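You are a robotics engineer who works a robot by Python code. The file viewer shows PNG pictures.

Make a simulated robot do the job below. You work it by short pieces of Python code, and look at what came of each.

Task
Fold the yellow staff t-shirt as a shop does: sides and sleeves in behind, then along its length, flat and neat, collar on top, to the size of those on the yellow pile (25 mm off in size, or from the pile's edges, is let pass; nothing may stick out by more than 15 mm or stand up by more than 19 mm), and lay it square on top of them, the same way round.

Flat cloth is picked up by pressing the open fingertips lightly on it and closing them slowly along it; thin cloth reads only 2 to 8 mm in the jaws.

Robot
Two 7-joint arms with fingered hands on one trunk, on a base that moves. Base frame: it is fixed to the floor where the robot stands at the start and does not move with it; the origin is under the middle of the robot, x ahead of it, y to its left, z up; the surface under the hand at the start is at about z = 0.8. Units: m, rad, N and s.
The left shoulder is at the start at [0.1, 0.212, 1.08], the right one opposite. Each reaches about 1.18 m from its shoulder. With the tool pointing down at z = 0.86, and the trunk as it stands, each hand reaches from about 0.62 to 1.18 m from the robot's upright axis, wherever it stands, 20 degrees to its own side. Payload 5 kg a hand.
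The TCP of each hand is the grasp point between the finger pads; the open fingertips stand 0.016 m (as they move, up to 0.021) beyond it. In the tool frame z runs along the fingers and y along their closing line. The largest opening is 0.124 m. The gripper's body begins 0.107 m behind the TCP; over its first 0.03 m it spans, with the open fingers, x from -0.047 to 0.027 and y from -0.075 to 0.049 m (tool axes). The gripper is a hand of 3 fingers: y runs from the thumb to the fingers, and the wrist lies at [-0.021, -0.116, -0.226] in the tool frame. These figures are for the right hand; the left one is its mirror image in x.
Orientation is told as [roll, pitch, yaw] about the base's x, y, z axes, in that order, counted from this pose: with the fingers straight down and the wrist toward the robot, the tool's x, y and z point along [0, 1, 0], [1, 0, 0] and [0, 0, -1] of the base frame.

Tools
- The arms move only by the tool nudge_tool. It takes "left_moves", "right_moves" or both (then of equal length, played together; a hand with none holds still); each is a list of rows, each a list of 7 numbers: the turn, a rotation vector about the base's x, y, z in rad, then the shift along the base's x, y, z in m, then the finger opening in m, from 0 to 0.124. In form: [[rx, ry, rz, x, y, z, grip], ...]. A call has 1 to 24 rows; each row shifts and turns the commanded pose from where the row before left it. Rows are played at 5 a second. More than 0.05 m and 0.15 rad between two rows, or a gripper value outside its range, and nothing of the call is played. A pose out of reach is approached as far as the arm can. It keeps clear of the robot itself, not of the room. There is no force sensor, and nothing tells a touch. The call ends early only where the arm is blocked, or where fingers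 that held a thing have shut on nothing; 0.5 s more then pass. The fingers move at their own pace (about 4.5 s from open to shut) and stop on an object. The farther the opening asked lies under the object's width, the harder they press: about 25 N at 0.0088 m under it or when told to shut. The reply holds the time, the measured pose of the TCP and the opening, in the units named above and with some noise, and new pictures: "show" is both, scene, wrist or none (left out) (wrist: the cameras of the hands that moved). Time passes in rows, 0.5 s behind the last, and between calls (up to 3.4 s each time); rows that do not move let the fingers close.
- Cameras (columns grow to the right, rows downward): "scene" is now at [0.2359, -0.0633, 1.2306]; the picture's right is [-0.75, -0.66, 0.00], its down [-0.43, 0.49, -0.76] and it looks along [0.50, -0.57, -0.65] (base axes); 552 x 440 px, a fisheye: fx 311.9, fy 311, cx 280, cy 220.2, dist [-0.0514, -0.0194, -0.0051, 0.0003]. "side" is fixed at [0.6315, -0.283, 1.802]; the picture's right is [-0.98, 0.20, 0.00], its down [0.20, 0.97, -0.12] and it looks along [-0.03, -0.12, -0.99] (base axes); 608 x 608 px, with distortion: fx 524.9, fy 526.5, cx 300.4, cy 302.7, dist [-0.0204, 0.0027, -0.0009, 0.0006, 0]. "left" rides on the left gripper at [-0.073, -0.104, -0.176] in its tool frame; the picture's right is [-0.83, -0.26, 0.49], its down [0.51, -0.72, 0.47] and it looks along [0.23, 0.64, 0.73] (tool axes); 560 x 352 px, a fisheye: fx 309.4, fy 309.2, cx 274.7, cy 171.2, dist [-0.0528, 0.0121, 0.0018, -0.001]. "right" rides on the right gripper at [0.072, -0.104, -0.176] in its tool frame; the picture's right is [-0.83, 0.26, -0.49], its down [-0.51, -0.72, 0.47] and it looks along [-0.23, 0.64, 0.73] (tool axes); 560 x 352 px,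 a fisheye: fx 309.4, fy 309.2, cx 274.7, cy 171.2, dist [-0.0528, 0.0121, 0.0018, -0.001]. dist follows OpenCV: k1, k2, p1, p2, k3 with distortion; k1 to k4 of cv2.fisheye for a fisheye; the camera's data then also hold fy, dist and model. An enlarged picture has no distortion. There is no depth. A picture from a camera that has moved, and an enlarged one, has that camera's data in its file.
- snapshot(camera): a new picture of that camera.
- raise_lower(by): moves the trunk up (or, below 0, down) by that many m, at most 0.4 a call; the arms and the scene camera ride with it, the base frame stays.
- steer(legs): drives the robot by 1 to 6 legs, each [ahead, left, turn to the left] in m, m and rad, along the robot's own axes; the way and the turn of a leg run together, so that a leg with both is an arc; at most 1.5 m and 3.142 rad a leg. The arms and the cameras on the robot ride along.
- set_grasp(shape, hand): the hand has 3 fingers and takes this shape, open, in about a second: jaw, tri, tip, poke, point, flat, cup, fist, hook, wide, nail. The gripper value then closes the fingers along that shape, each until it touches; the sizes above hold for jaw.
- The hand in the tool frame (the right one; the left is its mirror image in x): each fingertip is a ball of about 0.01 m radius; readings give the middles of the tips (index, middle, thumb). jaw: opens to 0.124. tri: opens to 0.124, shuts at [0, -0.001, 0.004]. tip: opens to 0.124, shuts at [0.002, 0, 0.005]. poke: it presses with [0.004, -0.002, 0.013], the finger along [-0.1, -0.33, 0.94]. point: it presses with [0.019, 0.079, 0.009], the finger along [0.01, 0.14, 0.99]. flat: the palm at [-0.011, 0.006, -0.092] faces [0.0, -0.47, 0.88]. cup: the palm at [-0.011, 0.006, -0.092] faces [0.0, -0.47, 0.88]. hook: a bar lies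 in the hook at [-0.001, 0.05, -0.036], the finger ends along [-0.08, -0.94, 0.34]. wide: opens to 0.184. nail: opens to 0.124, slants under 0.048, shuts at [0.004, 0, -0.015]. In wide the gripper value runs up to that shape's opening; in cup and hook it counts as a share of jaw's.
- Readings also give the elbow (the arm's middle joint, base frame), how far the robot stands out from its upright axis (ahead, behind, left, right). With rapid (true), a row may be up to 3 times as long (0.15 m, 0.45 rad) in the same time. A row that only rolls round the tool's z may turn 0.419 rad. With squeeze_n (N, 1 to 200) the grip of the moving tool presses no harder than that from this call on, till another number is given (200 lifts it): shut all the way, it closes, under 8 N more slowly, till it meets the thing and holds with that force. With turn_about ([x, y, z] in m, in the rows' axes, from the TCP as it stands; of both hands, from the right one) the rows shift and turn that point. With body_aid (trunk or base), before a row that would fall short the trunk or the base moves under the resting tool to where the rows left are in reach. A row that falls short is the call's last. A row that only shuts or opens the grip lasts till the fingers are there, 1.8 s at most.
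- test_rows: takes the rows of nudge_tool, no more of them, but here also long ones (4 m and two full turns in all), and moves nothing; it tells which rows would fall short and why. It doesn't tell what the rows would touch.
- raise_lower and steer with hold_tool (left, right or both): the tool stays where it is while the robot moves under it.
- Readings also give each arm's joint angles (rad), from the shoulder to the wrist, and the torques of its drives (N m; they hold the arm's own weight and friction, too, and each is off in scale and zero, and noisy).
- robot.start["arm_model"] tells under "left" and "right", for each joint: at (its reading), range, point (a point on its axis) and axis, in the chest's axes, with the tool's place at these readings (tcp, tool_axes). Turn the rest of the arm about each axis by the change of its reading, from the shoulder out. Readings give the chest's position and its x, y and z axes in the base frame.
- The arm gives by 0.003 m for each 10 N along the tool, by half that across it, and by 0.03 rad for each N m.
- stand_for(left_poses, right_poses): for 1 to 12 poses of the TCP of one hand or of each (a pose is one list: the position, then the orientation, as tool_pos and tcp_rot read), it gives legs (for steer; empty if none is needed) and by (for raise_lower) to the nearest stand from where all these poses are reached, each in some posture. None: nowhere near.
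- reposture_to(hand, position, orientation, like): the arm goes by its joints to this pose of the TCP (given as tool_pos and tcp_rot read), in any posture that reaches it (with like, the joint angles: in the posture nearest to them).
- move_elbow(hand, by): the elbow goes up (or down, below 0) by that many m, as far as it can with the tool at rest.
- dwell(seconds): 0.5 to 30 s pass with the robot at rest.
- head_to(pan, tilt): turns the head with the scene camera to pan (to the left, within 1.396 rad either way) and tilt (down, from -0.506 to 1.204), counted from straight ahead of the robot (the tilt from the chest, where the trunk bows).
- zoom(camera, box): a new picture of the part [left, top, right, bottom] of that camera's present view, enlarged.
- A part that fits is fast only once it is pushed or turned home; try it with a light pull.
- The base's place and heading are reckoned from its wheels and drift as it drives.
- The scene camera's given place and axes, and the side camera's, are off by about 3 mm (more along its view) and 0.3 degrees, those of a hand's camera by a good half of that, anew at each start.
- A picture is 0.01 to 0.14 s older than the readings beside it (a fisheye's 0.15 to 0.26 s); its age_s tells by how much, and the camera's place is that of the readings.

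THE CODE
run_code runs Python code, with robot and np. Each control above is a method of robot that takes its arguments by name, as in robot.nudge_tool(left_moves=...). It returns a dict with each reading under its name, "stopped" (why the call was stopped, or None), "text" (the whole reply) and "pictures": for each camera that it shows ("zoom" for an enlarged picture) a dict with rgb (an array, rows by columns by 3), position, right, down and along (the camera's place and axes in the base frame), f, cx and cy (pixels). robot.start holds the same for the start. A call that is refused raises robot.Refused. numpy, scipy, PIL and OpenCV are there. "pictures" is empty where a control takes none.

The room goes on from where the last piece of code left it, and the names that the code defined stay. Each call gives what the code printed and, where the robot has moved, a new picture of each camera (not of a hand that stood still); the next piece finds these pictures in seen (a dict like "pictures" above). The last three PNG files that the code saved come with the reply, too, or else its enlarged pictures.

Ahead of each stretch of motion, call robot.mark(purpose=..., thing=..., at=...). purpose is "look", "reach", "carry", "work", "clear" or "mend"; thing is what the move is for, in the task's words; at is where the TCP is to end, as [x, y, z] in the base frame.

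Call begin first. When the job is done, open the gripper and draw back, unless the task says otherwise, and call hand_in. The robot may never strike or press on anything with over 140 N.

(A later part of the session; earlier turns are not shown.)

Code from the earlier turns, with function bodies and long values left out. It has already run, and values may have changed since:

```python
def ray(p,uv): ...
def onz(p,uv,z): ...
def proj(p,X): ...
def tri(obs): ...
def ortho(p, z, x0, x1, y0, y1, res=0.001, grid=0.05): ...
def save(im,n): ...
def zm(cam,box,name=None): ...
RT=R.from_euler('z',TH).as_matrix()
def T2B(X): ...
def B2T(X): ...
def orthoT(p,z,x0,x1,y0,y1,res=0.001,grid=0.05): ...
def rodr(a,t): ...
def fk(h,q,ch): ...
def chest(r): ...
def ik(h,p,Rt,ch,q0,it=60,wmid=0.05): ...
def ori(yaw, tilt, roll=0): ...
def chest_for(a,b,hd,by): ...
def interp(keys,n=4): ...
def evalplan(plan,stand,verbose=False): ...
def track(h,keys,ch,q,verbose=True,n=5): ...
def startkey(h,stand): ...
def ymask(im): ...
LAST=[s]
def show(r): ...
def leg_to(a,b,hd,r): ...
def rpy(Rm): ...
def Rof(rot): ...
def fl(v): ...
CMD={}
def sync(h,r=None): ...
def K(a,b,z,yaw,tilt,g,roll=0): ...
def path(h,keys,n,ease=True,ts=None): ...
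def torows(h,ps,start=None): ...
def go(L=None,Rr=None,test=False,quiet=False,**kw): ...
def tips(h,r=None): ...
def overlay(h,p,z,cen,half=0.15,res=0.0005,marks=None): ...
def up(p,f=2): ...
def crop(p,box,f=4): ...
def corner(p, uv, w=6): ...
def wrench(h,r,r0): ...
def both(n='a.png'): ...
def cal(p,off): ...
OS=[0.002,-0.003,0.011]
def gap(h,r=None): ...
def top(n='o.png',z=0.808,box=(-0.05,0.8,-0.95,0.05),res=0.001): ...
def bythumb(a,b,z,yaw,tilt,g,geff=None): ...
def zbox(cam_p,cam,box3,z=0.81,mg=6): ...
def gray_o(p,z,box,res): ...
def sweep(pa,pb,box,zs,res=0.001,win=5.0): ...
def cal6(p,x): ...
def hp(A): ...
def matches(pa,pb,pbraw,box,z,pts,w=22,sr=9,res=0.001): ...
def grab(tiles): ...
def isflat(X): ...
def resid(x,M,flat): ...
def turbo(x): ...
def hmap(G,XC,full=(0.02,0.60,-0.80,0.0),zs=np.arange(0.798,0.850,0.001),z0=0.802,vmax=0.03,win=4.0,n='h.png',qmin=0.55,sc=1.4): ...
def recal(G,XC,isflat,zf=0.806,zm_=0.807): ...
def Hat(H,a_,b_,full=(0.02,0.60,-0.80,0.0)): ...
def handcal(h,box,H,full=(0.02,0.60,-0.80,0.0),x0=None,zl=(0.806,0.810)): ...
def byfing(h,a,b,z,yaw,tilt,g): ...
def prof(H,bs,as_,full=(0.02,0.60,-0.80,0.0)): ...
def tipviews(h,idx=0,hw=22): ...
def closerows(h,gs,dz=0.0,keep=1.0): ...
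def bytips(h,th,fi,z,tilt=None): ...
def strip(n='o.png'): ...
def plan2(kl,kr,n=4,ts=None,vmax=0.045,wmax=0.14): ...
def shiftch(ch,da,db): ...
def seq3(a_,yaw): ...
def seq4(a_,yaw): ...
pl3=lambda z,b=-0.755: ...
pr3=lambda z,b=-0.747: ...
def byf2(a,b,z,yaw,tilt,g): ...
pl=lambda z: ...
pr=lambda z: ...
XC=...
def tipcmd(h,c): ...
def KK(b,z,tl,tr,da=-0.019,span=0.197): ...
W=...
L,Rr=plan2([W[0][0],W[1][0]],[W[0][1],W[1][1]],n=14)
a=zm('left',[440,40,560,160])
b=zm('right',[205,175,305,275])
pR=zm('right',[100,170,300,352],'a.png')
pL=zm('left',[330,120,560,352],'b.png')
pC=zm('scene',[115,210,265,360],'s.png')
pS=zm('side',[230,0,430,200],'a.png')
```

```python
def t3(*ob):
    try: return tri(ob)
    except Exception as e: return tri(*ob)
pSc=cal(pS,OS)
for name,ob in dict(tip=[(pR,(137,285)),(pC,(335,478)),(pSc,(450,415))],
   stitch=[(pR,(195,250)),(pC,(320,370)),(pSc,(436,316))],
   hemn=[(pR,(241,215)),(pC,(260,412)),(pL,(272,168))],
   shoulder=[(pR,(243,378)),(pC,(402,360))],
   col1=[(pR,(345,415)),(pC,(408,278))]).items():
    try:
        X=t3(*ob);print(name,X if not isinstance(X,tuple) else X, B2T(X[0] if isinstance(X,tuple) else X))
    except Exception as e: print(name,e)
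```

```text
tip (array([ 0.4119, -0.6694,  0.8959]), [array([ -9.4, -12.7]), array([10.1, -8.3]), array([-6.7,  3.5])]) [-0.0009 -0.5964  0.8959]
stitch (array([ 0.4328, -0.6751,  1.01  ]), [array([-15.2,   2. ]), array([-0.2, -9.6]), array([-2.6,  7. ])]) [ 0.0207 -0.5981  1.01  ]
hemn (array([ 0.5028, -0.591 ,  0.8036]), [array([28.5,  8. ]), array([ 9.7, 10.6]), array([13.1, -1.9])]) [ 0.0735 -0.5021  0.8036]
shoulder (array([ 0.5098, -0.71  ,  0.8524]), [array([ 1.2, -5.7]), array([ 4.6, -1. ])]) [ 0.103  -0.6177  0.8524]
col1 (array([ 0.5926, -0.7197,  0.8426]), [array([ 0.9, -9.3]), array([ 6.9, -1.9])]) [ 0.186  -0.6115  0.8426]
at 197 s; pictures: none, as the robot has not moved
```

```python
r=LAST[0];ch=chest(r)
ch2=(ch[0]+RT@np.array([0,0.35,0]),ch[1])
DA=0.045
Wb=[KK(-0.23,1.225,0,0,-0.012),KK(-0.08,1.20,0,0,0.03),KK(0.01,1.165,0,0,DA),KK(0.0,1.135,0,0,DA),KK(-0.06,1.09,-3,3,DA),KK(-0.20,0.975,-10,12,DA),KK(-0.33,0.875,-15,20,DA),KK(-0.385,0.832,-18,25,DA)]
for i,h in enumerate(('left','right')):
    o,q=track(h,[w[i][:6] for w in Wb],ch2,np.array(r[h+'_joint angles']))
    print(o[:,0].max(),o[:,1].min())
```

```text
l [  0.289  -0.23    1.225 -90.      0.      0.   ] e0.000 [ 1.52  0.85 -1.04  1.62  1.9  -1.48 -0.8 ] mg 0.53 elb [-0.03  0.13  1.3 ]
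l [  0.331  -0.08    1.2   -90.      0.      0.   ] e0.000 [ 1.55  0.95 -1.11  1.37  1.98 -1.56 -1.12] mg 0.45 elb [-0.06  0.16  1.32]
l [  0.346   0.01    1.165 -90.      0.      0.   ] e0.000 [ 1.54  0.97 -1.15  1.18  2.   -1.61 -1.32] mg 0.40 elb [-0.07  0.17  1.32]
l [  0.346   0.      1.135 -90.      0.      0.   ] e0.000 [ 1.5   0.97 -1.14  1.2   1.99 -1.57 -1.33] mg 0.44 elb [-0.07  0.17  1.3 ]
l [  0.346  -0.06    1.09  -90.     -3.      0.   ] e0.000 [ 1.44  0.93 -1.15  1.3   1.91 -1.48 -1.23] mg 0.53 elb [-0.06  0.15  1.28]
l [  0.346  -0.2     0.975 -90.    -10.      0.   ] e0.000 [ 1.35  0.76 -1.24  1.39  1.68 -1.31 -1.03] mg 0.70 elb [-0.02  0.1   1.23]
l [  0.346  -0.33    0.875 -90.    -15.      0.   ] e0.000 [ 1.28  0.52 -1.31  1.3   1.47 -1.22 -0.88] mg 0.79 elb [ 0.03 -0.    1.18]
l [  0.346  -0.385   0.832 -90.    -18.      0.   ] e0.000 [ 1.25  0.4  -1.32  1.21  1.37 -1.21 -0.84] mg 0.79 elb [ 0.04 -0.06  1.15]
9.20206246142089e-16 0.3964929288461725
r [ 0.092 -0.231  1.225 90.     0.     0.   ] e0.000 [ 1.55  0.33 -1.17  1.98  1.51 -1.31  0.02] mg 0.53 elb [ 0.09 -0.76  1.29]
r [ 0.134 -0.081  1.2   90.     0.     0.   ] e0.000 [ 1.66  0.06 -1.34  1.64  1.5  -1.15 -0.03] mg 0.46 elb [ 0.11 -0.63  1.33]
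r [ 0.149  0.009  1.165 90.     0.     0.   ] e0.000 [ 1.65 -0.12 -1.4   1.4   1.49 -1.09 -0.09] mg 0.28 elb [ 0.1  -0.54  1.32]
r [ 0.149 -0.001  1.135 90.     0.     0.   ] e0.000 [ 1.61 -0.1  -1.42  1.42  1.46 -1.07 -0.09] mg 0.30 elb [ 0.1  -0.55  1.3 ]
r [ 0.149 -0.061  1.09  90.     3.     0.   ] e0.000 [ 1.5   0.05 -1.41  1.58  1.38 -1.03 -0.1 ] mg 0.45 elb [ 0.1  -0.62  1.25]
r [ 0.149 -0.201  0.975 90.    12.     0.   ] e0.000 [ 1.21  0.38 -1.33  1.79  1.34 -0.87 -0.35] mg 0.72 elb [ 0.02 -0.78  1.14]
r [ 0.149 -0.331  0.875 90.    20.     0.   ] e0.000 [ 0.9   0.61 -1.15  1.78  1.57 -0.79 -0.85] mg 0.74 elb [-0.09 -0.88  1.07]
r [ 0.149 -0.386  0.832 90.    25.     0.   ] e0.000 [ 0.69  0.62 -0.93  1.71  1.7  -0.87 -1.14] mg 0.81 elb [-0.15 -0.89  1.02]
8.804636788909757e-16 0.2785891826989197
at 197 s; pictures: none, as the robot has not moved
```

```python
robot.mark(purpose='mend',thing='yellow staff t-shirt: near side came open while hanging, back onto the table to refold it',at=list(T2B([0.346,-0.385,0.832])))
lg=leg_to(-0.384,-0.42,0,LAST[0]);print(lg)
r=robot.steer(legs=[lg]);LAST[0]=r
print(r['stopped'],r['robot x, y, heading'],B2T(r['left_tool_pos']),B2T(r['right_tool_pos']),gap('left'),gap('right'))
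sync('left');sync('right');CMD['left'][6]=0;CMD['right'][6]=0
print(CMD)
```

```text
[-0.001966768743208093, 0.3454695707472716, 0.010000000000000009]
None [0.0682, -0.4299, -0.192] [ 0.289  -0.2353  1.2245] [ 0.0925 -0.2378  1.2245] [25.4 28.4] [19.2 20.3]
{'left': array([  0.289 ,  -0.2353,   1.2245, -89.6688,   0.2292,  -0.2292,
         0.    ]), 'right': array([ 0.0925, -0.2378,  1.2245, 90.5271, -0.1146,  0.1146,  0.    ])}
at 201 s; pictures: scene, right, left, side
```

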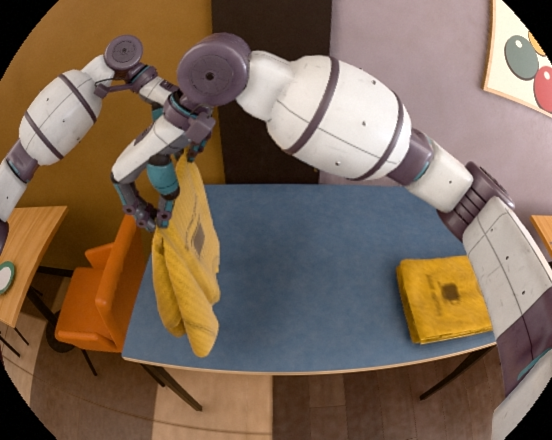

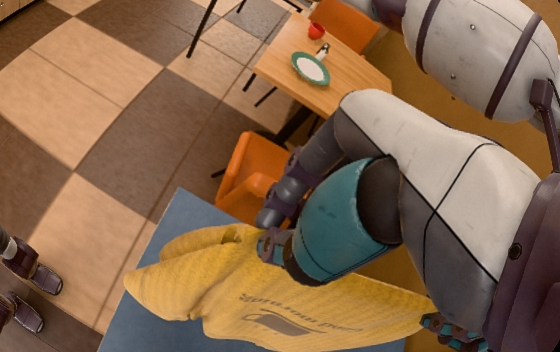

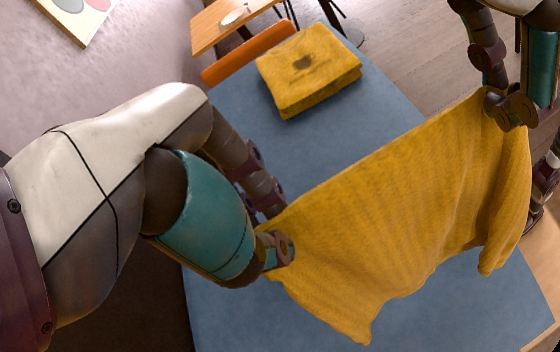

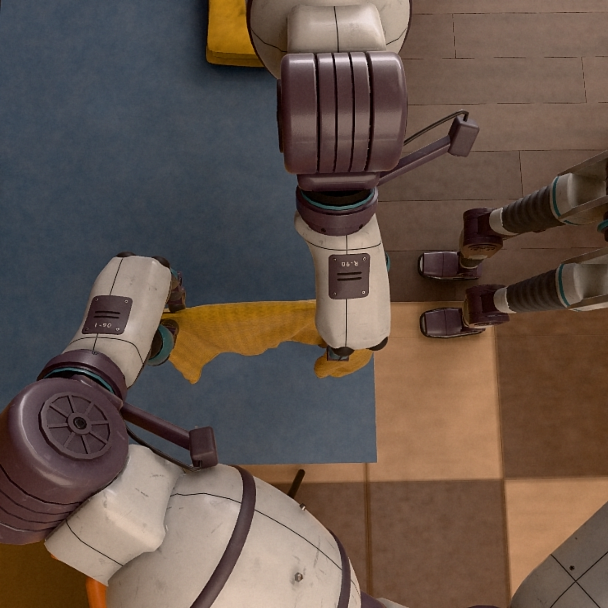

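```python
def KB(b,z,tl,tr,da=DA):
    l,rr=KK(b,z,tl,tr,da);rr[1]=b-0.002;return l,rr
Wb=[KB(-0.08,1.21,0,0,0.03),KB(0.035,1.185,0,0)]
L,Rr=plan2([w[0] for w in Wb],[w[1] for w in Wb],n=12)
r=go(L,Rr)
Wb=[KB(0.025,1.148,0,0),KB(-0.02,1.115,0,0),KB(-0.10,1.06,-4,4)]
L,Rr=plan2([w[0] for w in Wb],[w[1] for w in Wb],n=10)
r=go(L,Rr)
print(gap('left'),gap('right'))
c=zm('scene',[0,150,240,390],'s.png');pL=zm('left',[330,120,560,352],'b.png')
```

```text
l t 205.9 T [0.3463 0.0364 1.1853] err [0.3 1.4 0.3] rerr [ 0.003 -0.    -0.001] w 0.0043 tq [39.55, 7.24, 15.41, 3.31, 1.4, 0.23, -0.04]
r t 205.9 T [0.1492 0.0342 1.1848] err [ 0.2  1.2 -0.2] rerr [-0.004 -0.002  0.001] w 0.0008 tq [36.22, 1.05, 20.68, 1.69, 0.59, 1.61, -0.1]
l t 209.0 T [ 0.3459 -0.0991  1.0602] err [-0.1  0.9  0.2] rerr [-0.004 -0.     0.001] w 0.0043 tq [40.19, 9.36, 18.11, 2.81, 1.27, 0.32, -0.03]
r t 209.0 T [ 0.1493 -0.1005  1.0599] err [ 0.3  1.5 -0.1] rerr [0.    0.    0.001] w 0.0008 tq [37.6, -1.81, 21.22, 3.68, 0.53, 1.64, -0.04]
[26.2 29.2] [20.1 20.3]
at 209 s; pictures: scene, right, left, side, s.png, b.png
```

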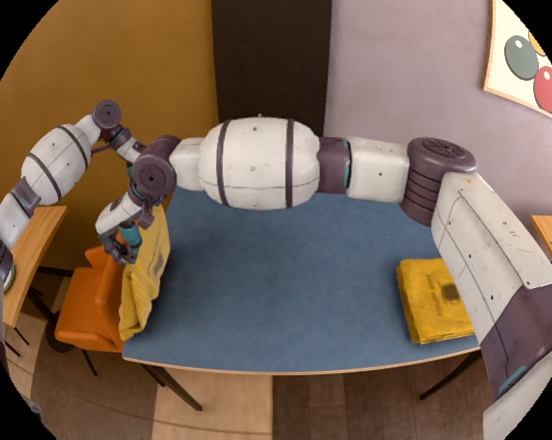

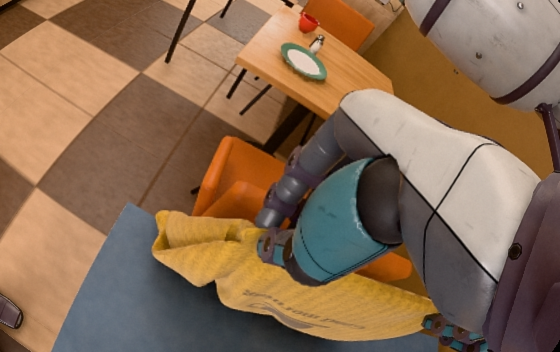

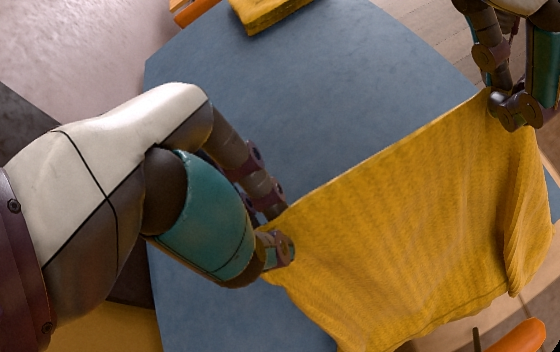

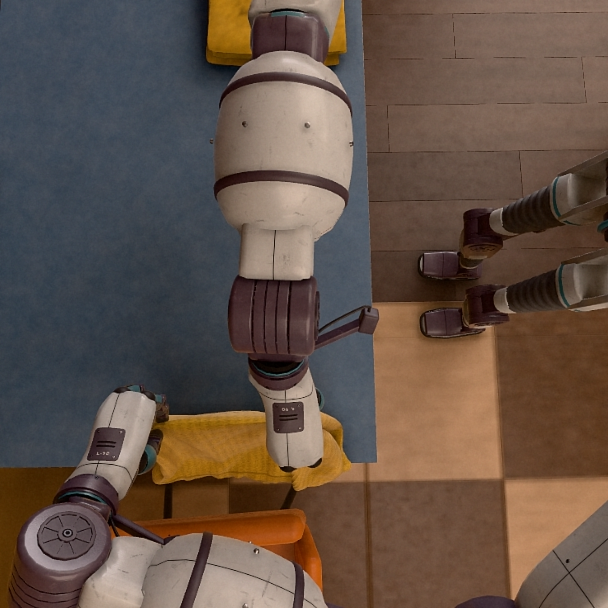

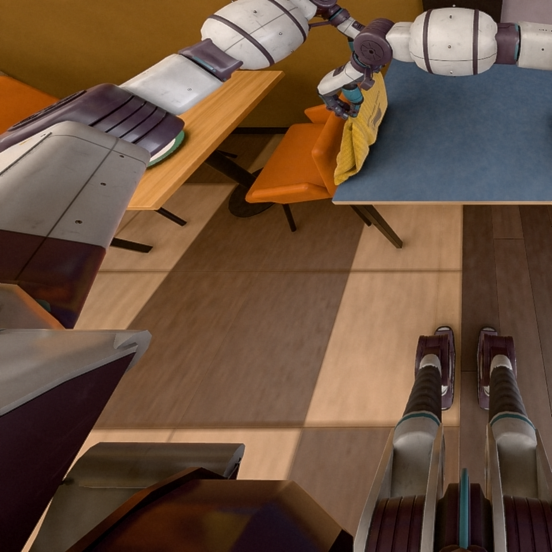

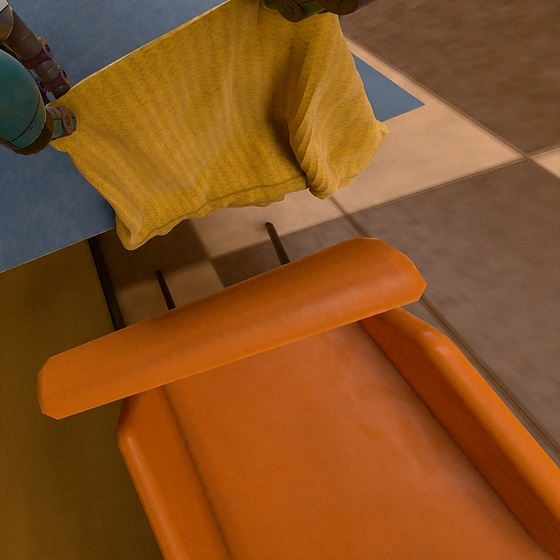

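```python
Wb=[KB(-0.215,0.965,-10,12),KB(-0.325,0.878,-16,22),KB(-0.385,0.832,-20,28)]
L,Rr=plan2([w[0] for w in Wb],[w[1] for w in Wb],n=16)
r=go(L,Rr)
print(gap('left'),gap('right'),tips('left'),tips('right'))
p=top('o.png',z=0.82,box=(-0.05,0.55,-0.6,0.05))
c=zm('scene',[120,200,300,380],'s.png')
```

```text
l t 213.3 T [ 0.3461 -0.3838  0.8323] err [0.1 1.2 0.3] rerr [-0.002  0.    -0.004] w 0.0027 tq [44.19, 0.51, 16.2, 5.24, 0.73, 0.48, -0.17]
r t 213.3 T [ 0.1491 -0.3857  0.8318] err [ 0.1  1.3 -0.2] rerr [ 0.002 -0.004  0.004] w 0.0008 tq [27.9, 9.02, 16.5, 11.03, 1.31, 0.62, 0.02]
[25.3 29.2] [19.1 20.3] [[ 0.3369 -0.3924  0.8245]
 [ 0.3633 -0.3907  0.8239]
 [ 0.345  -0.3706  0.8344]] [[ 0.1412 -0.3741  0.8322]
 [ 0.1644 -0.378   0.8316]
 [ 0.1492 -0.3909  0.8277]]
at 213 s; pictures: scene, right, left, side, o.png, s.png
```

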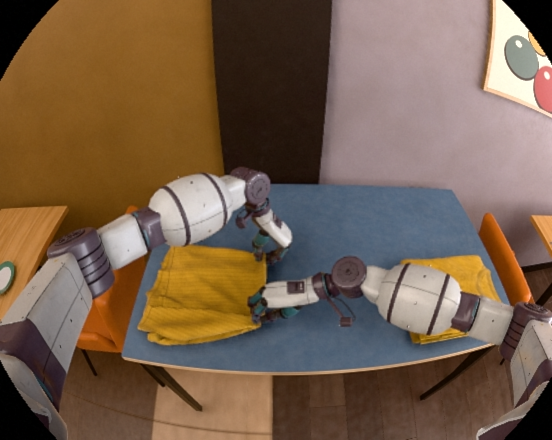

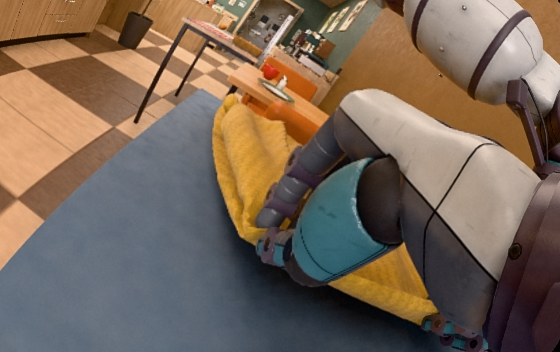

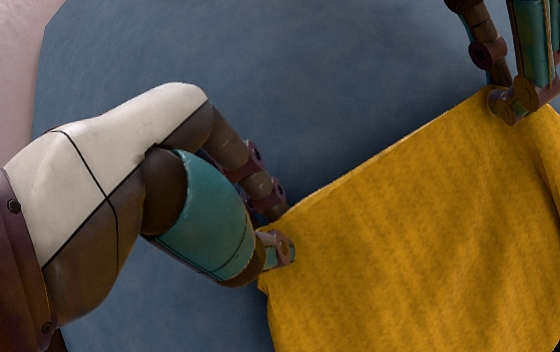

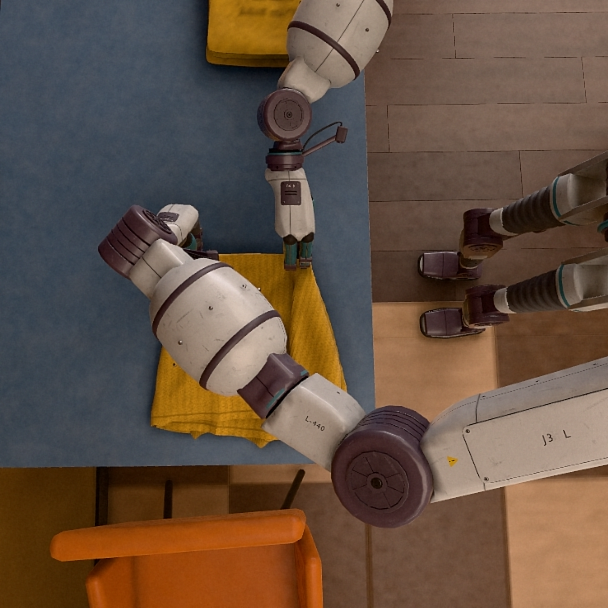

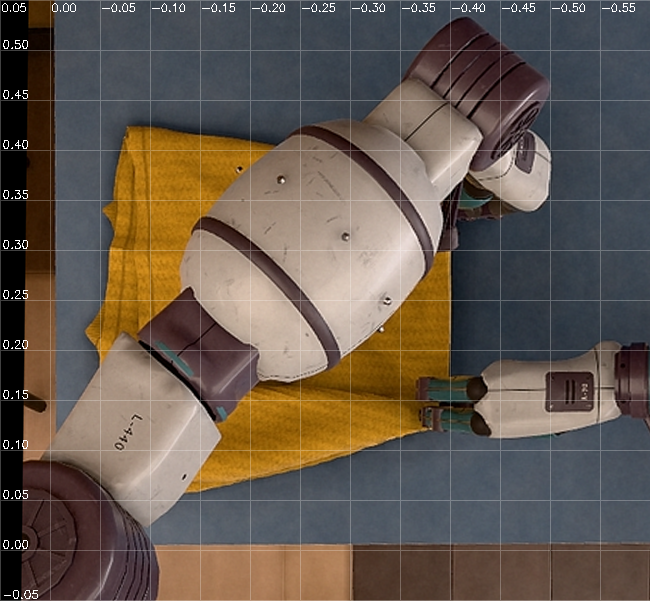

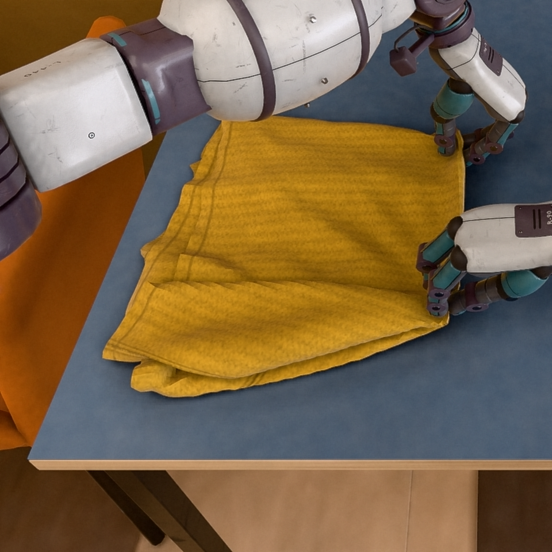

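```python
thL,fiL=tipcmd('left',CMD['left']);thR,fiR=tipcmd('right',CMD['right'])
L=[];Rr=[]
for i,g_ in enumerate([0.006,0.012,0.018,0.024,0.030,0.035]):
    f=(i+1)/6
    L.append(bythumb(thL[0],thL[1]-0.002*f,thL[2]+0.007*f,-90,-20,g_))
    Rr.append(byf2(fiR[0],fiR[1]-0.002*f,fiR[2]+0.009*f,90,28,g_))
for dz,db,g_ in((0.010,-0.002,0.04),(0.028,-0.004,0.045),(0.05,0.0,0.045),(0.065,0.012,0.045)):
    l=L[5].copy();l[2]+=dz;l[1]+=db-(g_-0.035)/2;l[6]=g_;L.append(l)
    q=Rr[5].copy();q[2]+=dz;q[1]+=db-(g_-0.035)/2;q[6]=g_;Rr.append(q)
r=go(L,Rr)
c=zm('scene',[120,200,300,380],'s.png')
c2=zm('scene',[130,235,230,355],'b.png')
a,b=both()
```

```text
l t 216.4 T [ 0.3464 -0.3947  0.8971] err [ 0.4  1.7 -0.9] rerr [-0.002  0.    -0.004] w 0.0429 tq [44.77, 1.75, 16.66, 4.98, 0.75, 0.44, -0.12]
r t 216.4 T [ 0.1487 -0.3962  0.8976] err [-0.3  1.3 -0.2] rerr [ 0.003 -0.004  0.002] w 0.0421 tq [27.91, 9.31, 17.74, 9.97, 1.33, 0.84, -0.02]
at 216 s; pictures: scene, right, left, side, s.png, b.png, a.png
```

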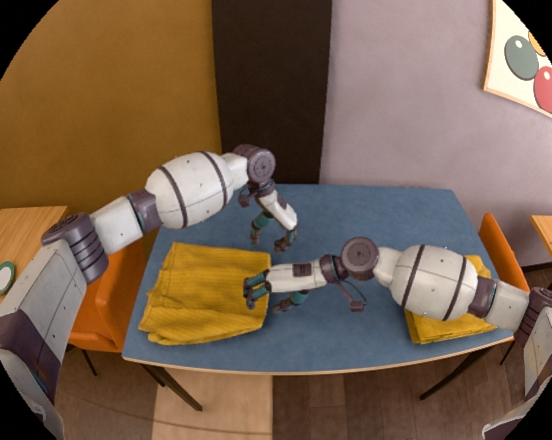

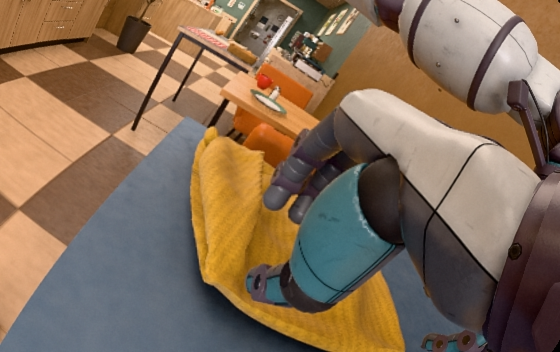

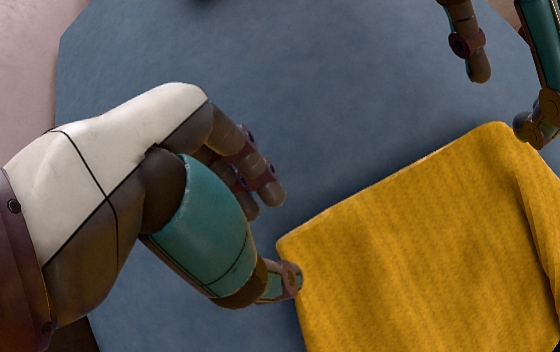

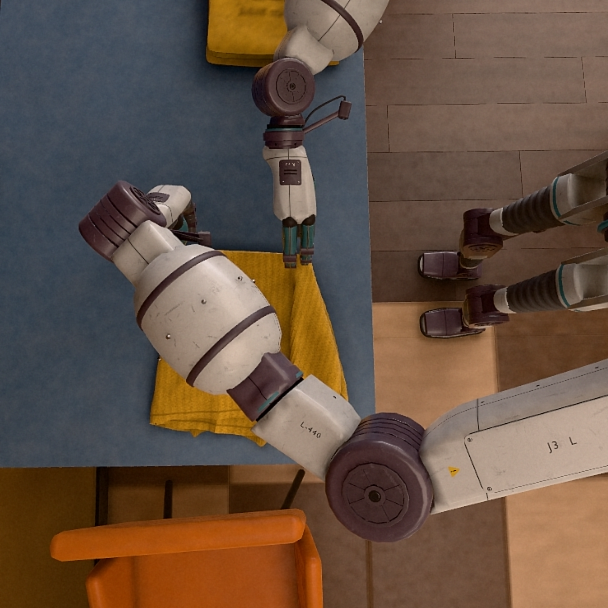

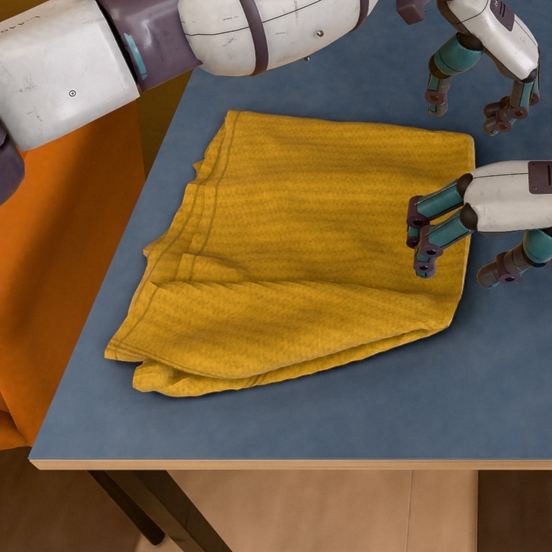

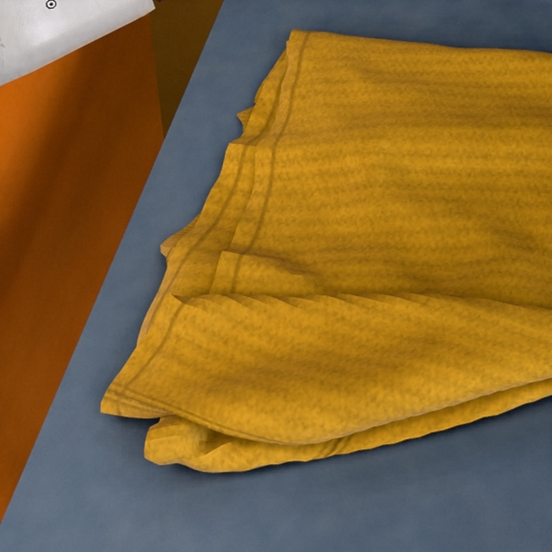

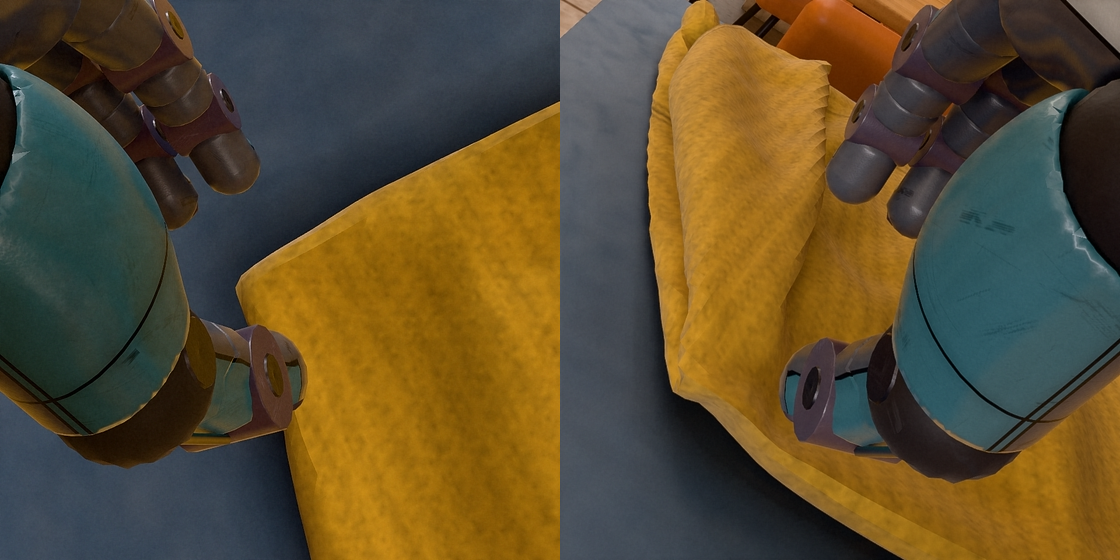

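```python
T4=[(0.25,0.47,-0.22,0.0),(0.02,0.27,-0.42,-0.15),(0.25,0.60,-0.62,-0.35),(0.40,0.70,-0.3,0.0)]
G=grab(T4)
def isflat(X): 
    a_,b_=X[0],X[1]
    return (a_>0.46) or (b_<-0.44) or (b_>-0.02)
XC0=XC.copy()
XC=recal(G,XC,isflat)
pc=zm('scene',[125,225,285,365])
im=orthoT(cal6(pc,XC),0.825,0.0,0.48,-0.45,0.02,0.0006);save(im,'s.png')
ps=zm('side',[130,330,370,470]);im=orthoT(cal(ps,OS),0.825,0.0,0.48,-0.45,0.02,0.0006);save(im,'o.png')
```

```text
recal 24 6 [ 0.0026 -0.0028  0.0072 -0.0059 -0.0054 -0.0014] 0.16203848722591874
at 216 s; pictures: s.png, o.png
```

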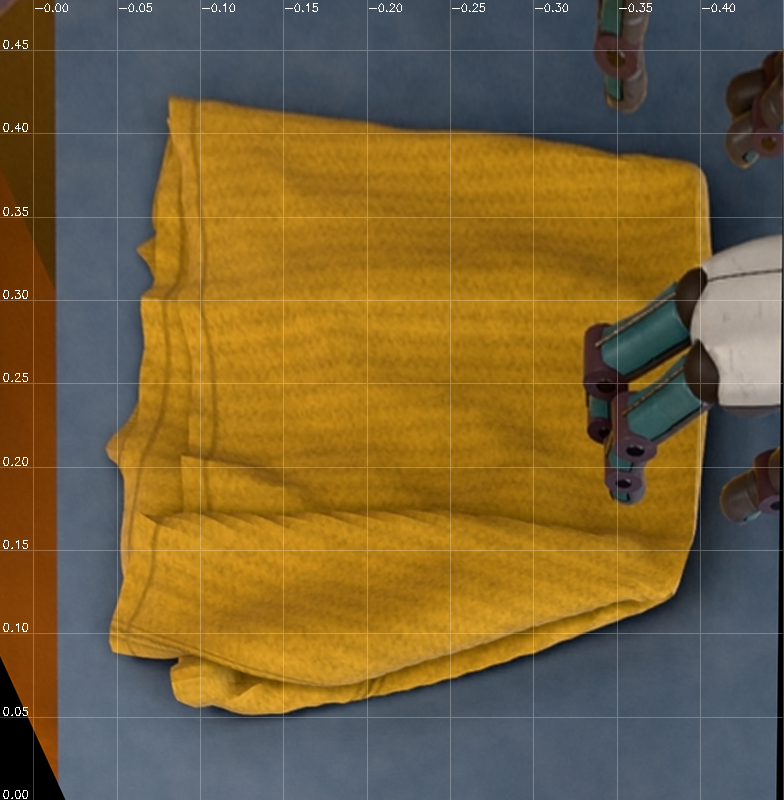

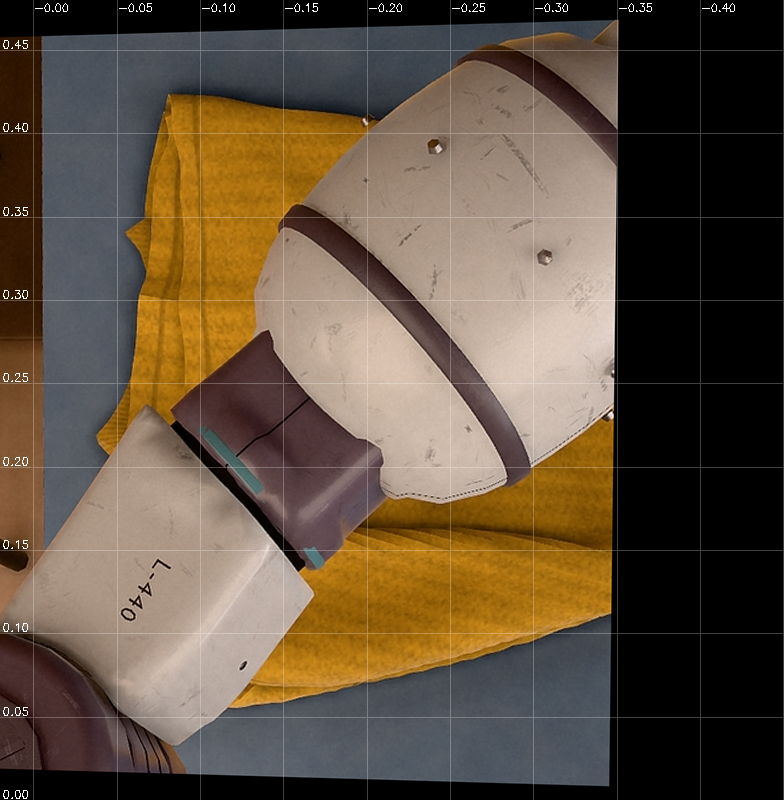

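```python
pn=zm('scene',[132,282,202,352],'a.png');pf=zm('scene',[145,235,215,305],'b.png');ps2=zm('side',[140,385,220,465],'s.png')
```

```text
at 216 s; pictures: a.png, b.png, s.png
```

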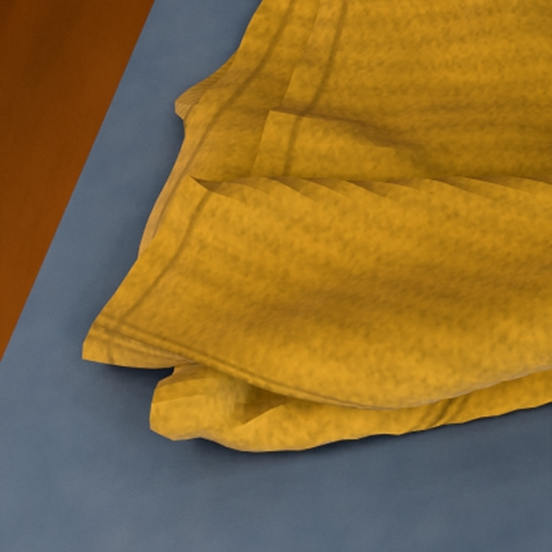

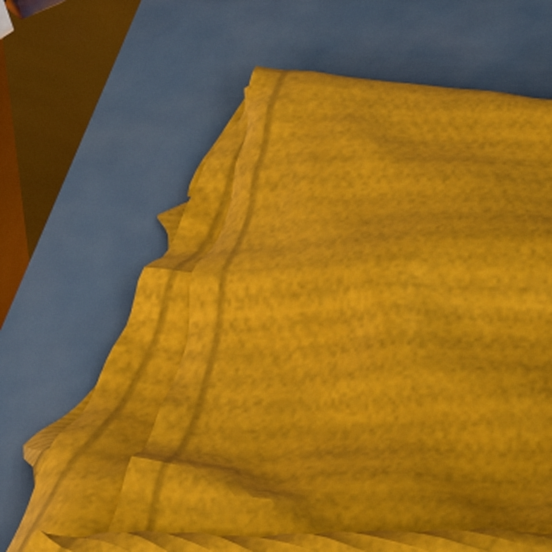

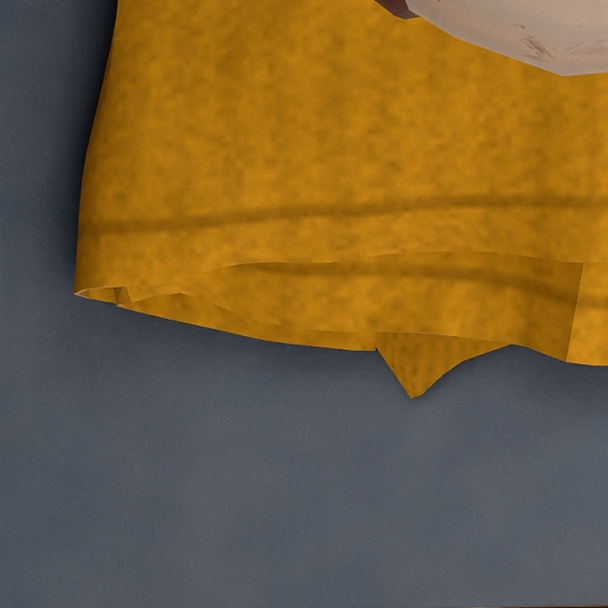

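```python
hl=K(0.392,-0.075,0.895,-90,12,0.04);hr=K(0.108,-0.05,0.885,90,-5,0.04)
ml=K(0.37,-0.24,0.915,-90,-3,0.04);mr=K(0.125,-0.22,0.92,90,12,0.04)
L,Rr=plan2([ml,hl],[mr,hr],n=10)
t=go(L,Rr,test=True)
robot.mark(purpose='mend',thing='yellow staff t-shirt: hem corners, to open the length fold again',at=list(T2B([0.392,-0.085,0.83])))
r=go(L,Rr)
a,b=both()
```

```text
left 11 max step [0.038 0.069]
right 11 max step [0.041 0.068]
every row is in reach
left fingertips at the last pose, as now bent (base frame): [[0.882, -0.261, 0.896], [0.906, -0.266, 0.897], [0.903, -0.2, 0.884]]
right fingertips at the last pose, as now bent (base frame): [[0.619, -0.12, 0.877], [0.643, -0.125, 0.877], [0.617, -0.187, 0.884]]
l t 219.7 T [ 0.3924 -0.0735  0.8948] err [ 0.4  1.5 -0.2] rerr [ 0.001 -0.    -0.003] w 0.0402 tq [42.81, 12.68, 12.3, 5.44, 1.59, -0.2, -0.02]
r t 219.7 T [ 0.1075 -0.0493  0.8853] err [-0.5  0.7  0.3] rerr [ 0.002 -0.005  0.003] w 0.0402 tq [34.45, -6.27, 19.49, 6.38, 0.44, 1.46, -0.06]
at 220 s; pictures: scene, right, left, side, a.png
```

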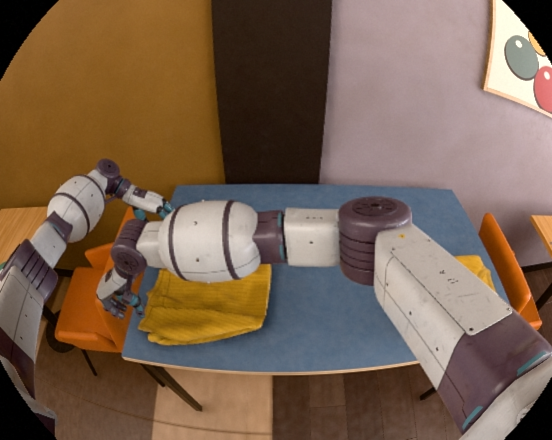

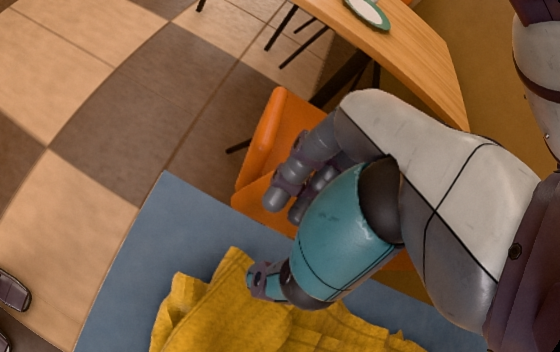

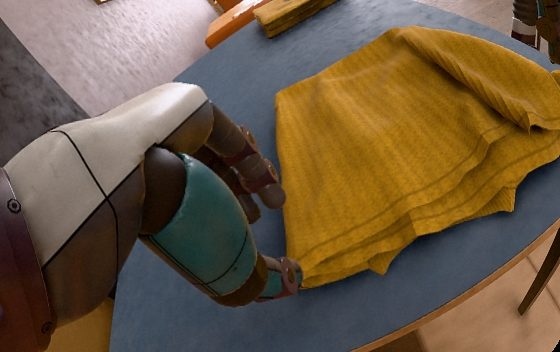

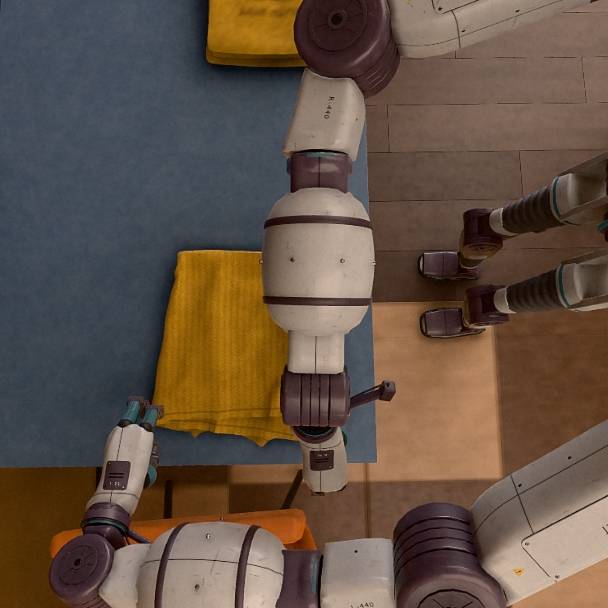

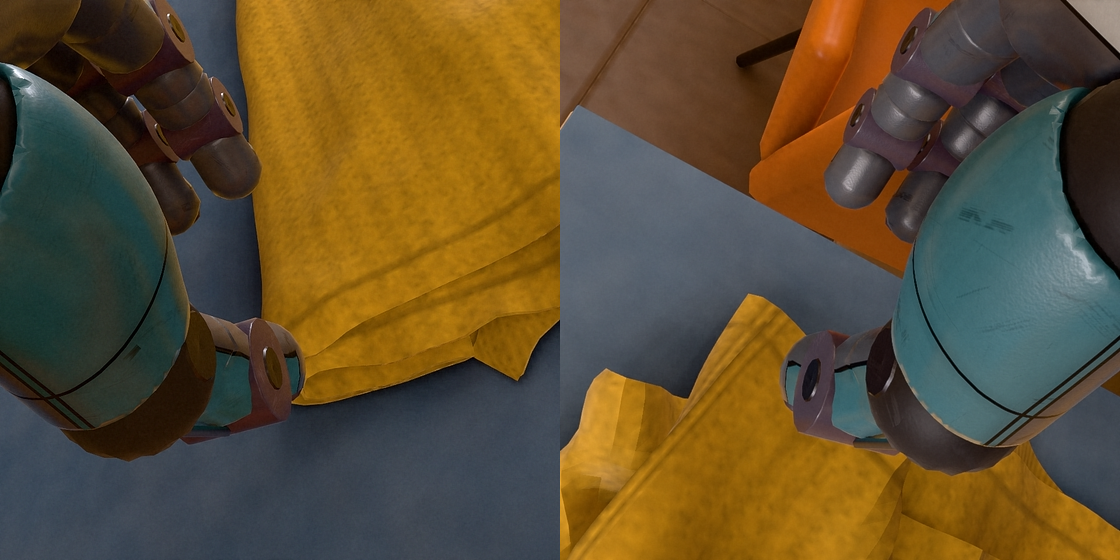

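```python
pl1=zm('left',[285,215,405,305],'a.png');pl2=zm('left',[370,90,560,280],'b.png')
pS2=zm('side',[140,385,220,465])
ob=[(pl1,(0,0))]
```

```text
at 220 s; pictures: a.png, b.png
```

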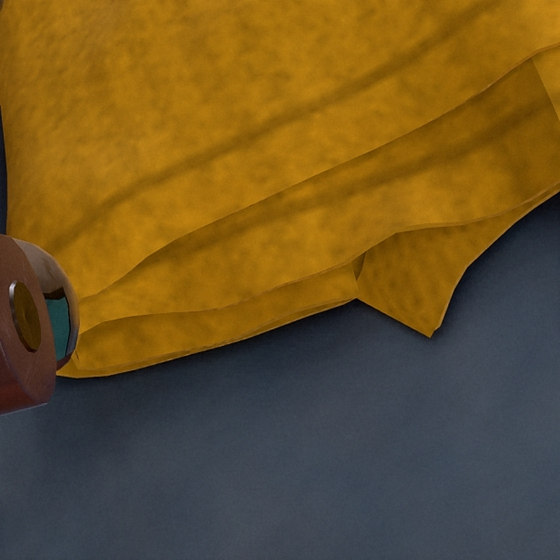

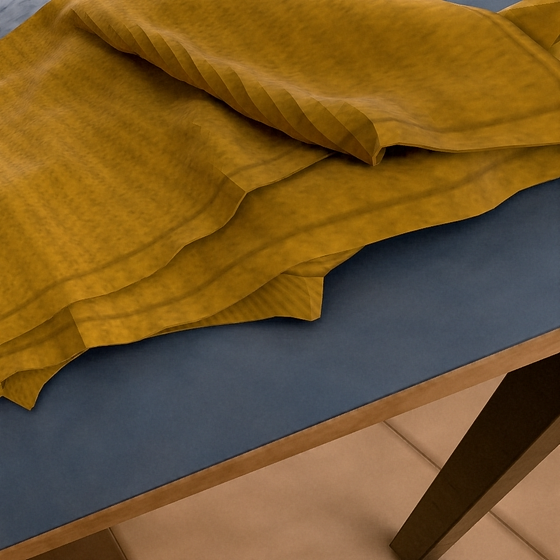

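```python
S2=cal(ps2,OS)
for name,ob in dict(flapc=[(pl1,(357,298)),(S2,(378,349))],tip=[(pl1,(432,336)),(S2,(413,398))],crease=[(pl1,(534,55)),(S2,(582,264))]).items():
    X,e=tri(ob);print(name,B2T(X),e)
pr=zm('right',[170,215,290,335],'a.png')
X,e=tri([(pr,(0,0)),(cal6(pn,XC),(83,358))]) if False else (None,None)
ims=[]
for h,z in(('left',0.818),('right',0.82)):
    ims.append(overlay(h,robot.snapshot(camera=h)['pictures'][h],z,CMD[h][:2],half=0.1,res=0.0004)[:500,:500])
save(np.hstack(ims),'b.png')
```

```text
flapc [ 0.3526 -0.0643  0.8062] [array([-2.5,  0.6]), array([1.8, 0.5])]
tip [ 0.3435 -0.052   0.8045] [array([-6. ,  1.1]), array([4.4, 0.9])]
crease [ 0.2988 -0.0856  0.8223] [array([-7.,  1.]), array([4.8, 1.8])]
at 220 s; pictures: a.png, b.png
```

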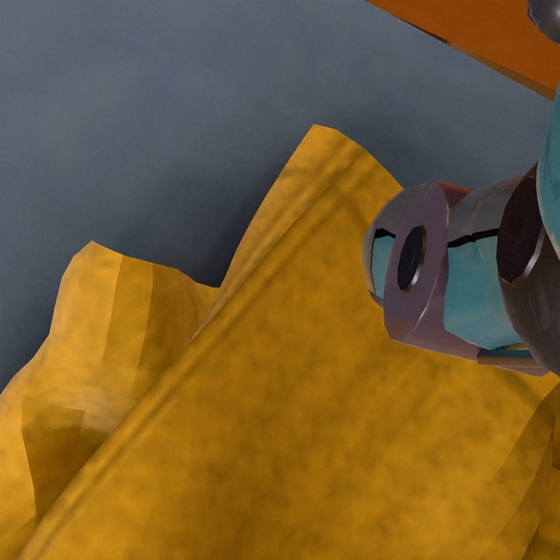

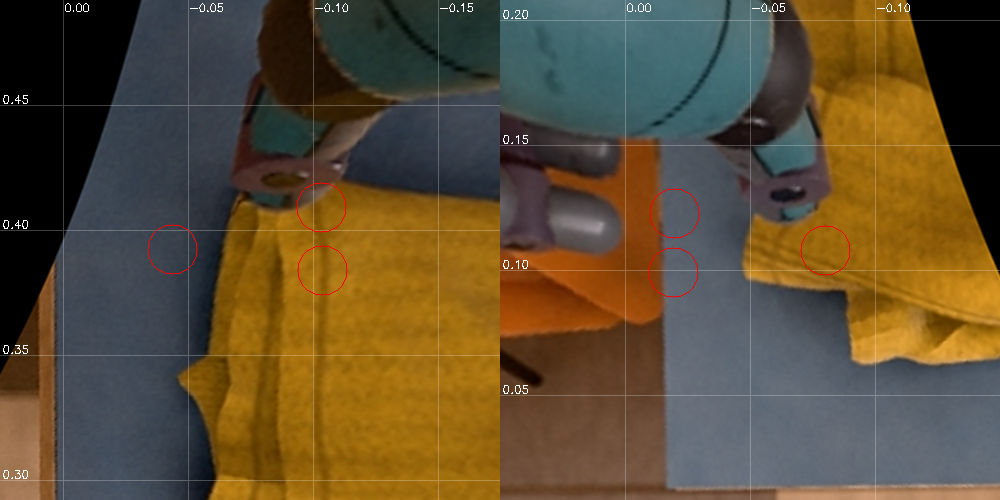

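```python
def two(h,th,fi,yaw):
    # pose from thumb and finger tip centres (told frame), closing line along yaw
    th=np.array(th,float);fi=np.array(fi,float);d=fi-th;hor=np.hypot(d[0],d[1]);D=np.hypot(hor,d[2])
    g=np.sqrt(max(D*D-0.002**2,1e-8))-0.0195
    tilt=np.degrees(np.arctan2(d[2],hor)+0.002/D)
    return bythumb(*th,yaw,tilt,max(g,0.0))
r0=LAST[0]
PL=two('left',(0.395,-0.058,0.8175),(0.395,-0.116,0.829),-90)
PR=two('right',(0.116,-0.079,0.820),(0.116,-0.027,0.8125),90)
print(PL,PR)
m1=PL.copy();m1[2]+=0.03;m2=PR.copy();m2[2]+=0.03
L,Rr=plan2([m1,PL],[m2,PR],n=7)
r=go(L,Rr)
for h in('left','right'): print(tips(h),wrench(h,r,r0))
a=zm('left',[220,170,380,330]);b=zm('right',[190,160,350,320]);save(np.hstack([a['rgb'],b['rgb']]),'a.png')
```

```text
[  0.395   -0.0858   0.8271 -90.      13.1529   0.       0.0396] [ 0.116  -0.0528  0.8203 90.     -6.0261  0.      0.033 ]
l t 221.7 T [ 0.3952 -0.0853  0.8269] err [ 0.2  0.5 -0.2] rerr [ 0.002  0.002 -0.003] w 0.0402 tq [43.52, 12.09, 8.91, 5.64, 1.57, -0.41, -0.02]
r t 221.7 T [ 0.1156 -0.0521  0.8195] err [-0.4  0.7 -0.8] rerr [0.004 0.    0.004] w 0.0331 tq [33.56, -9.78, 17.58, 9.01, 0.48, 1.21, -0.05]
[[ 0.3867 -0.1158  0.8286]
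 [ 0.4119 -0.1154  0.8284]
 [ 0.3951 -0.0561  0.8157]] [0.7876 0.5508 0.225 ]
[[ 0.1069 -0.0257  0.8117]
 [ 0.1309 -0.0258  0.8119]
 [ 0.1164 -0.0794  0.818 ]] [ 2.8991 -0.965   0.2575]
at 222 s; pictures: scene, right, left, side, a.png
```

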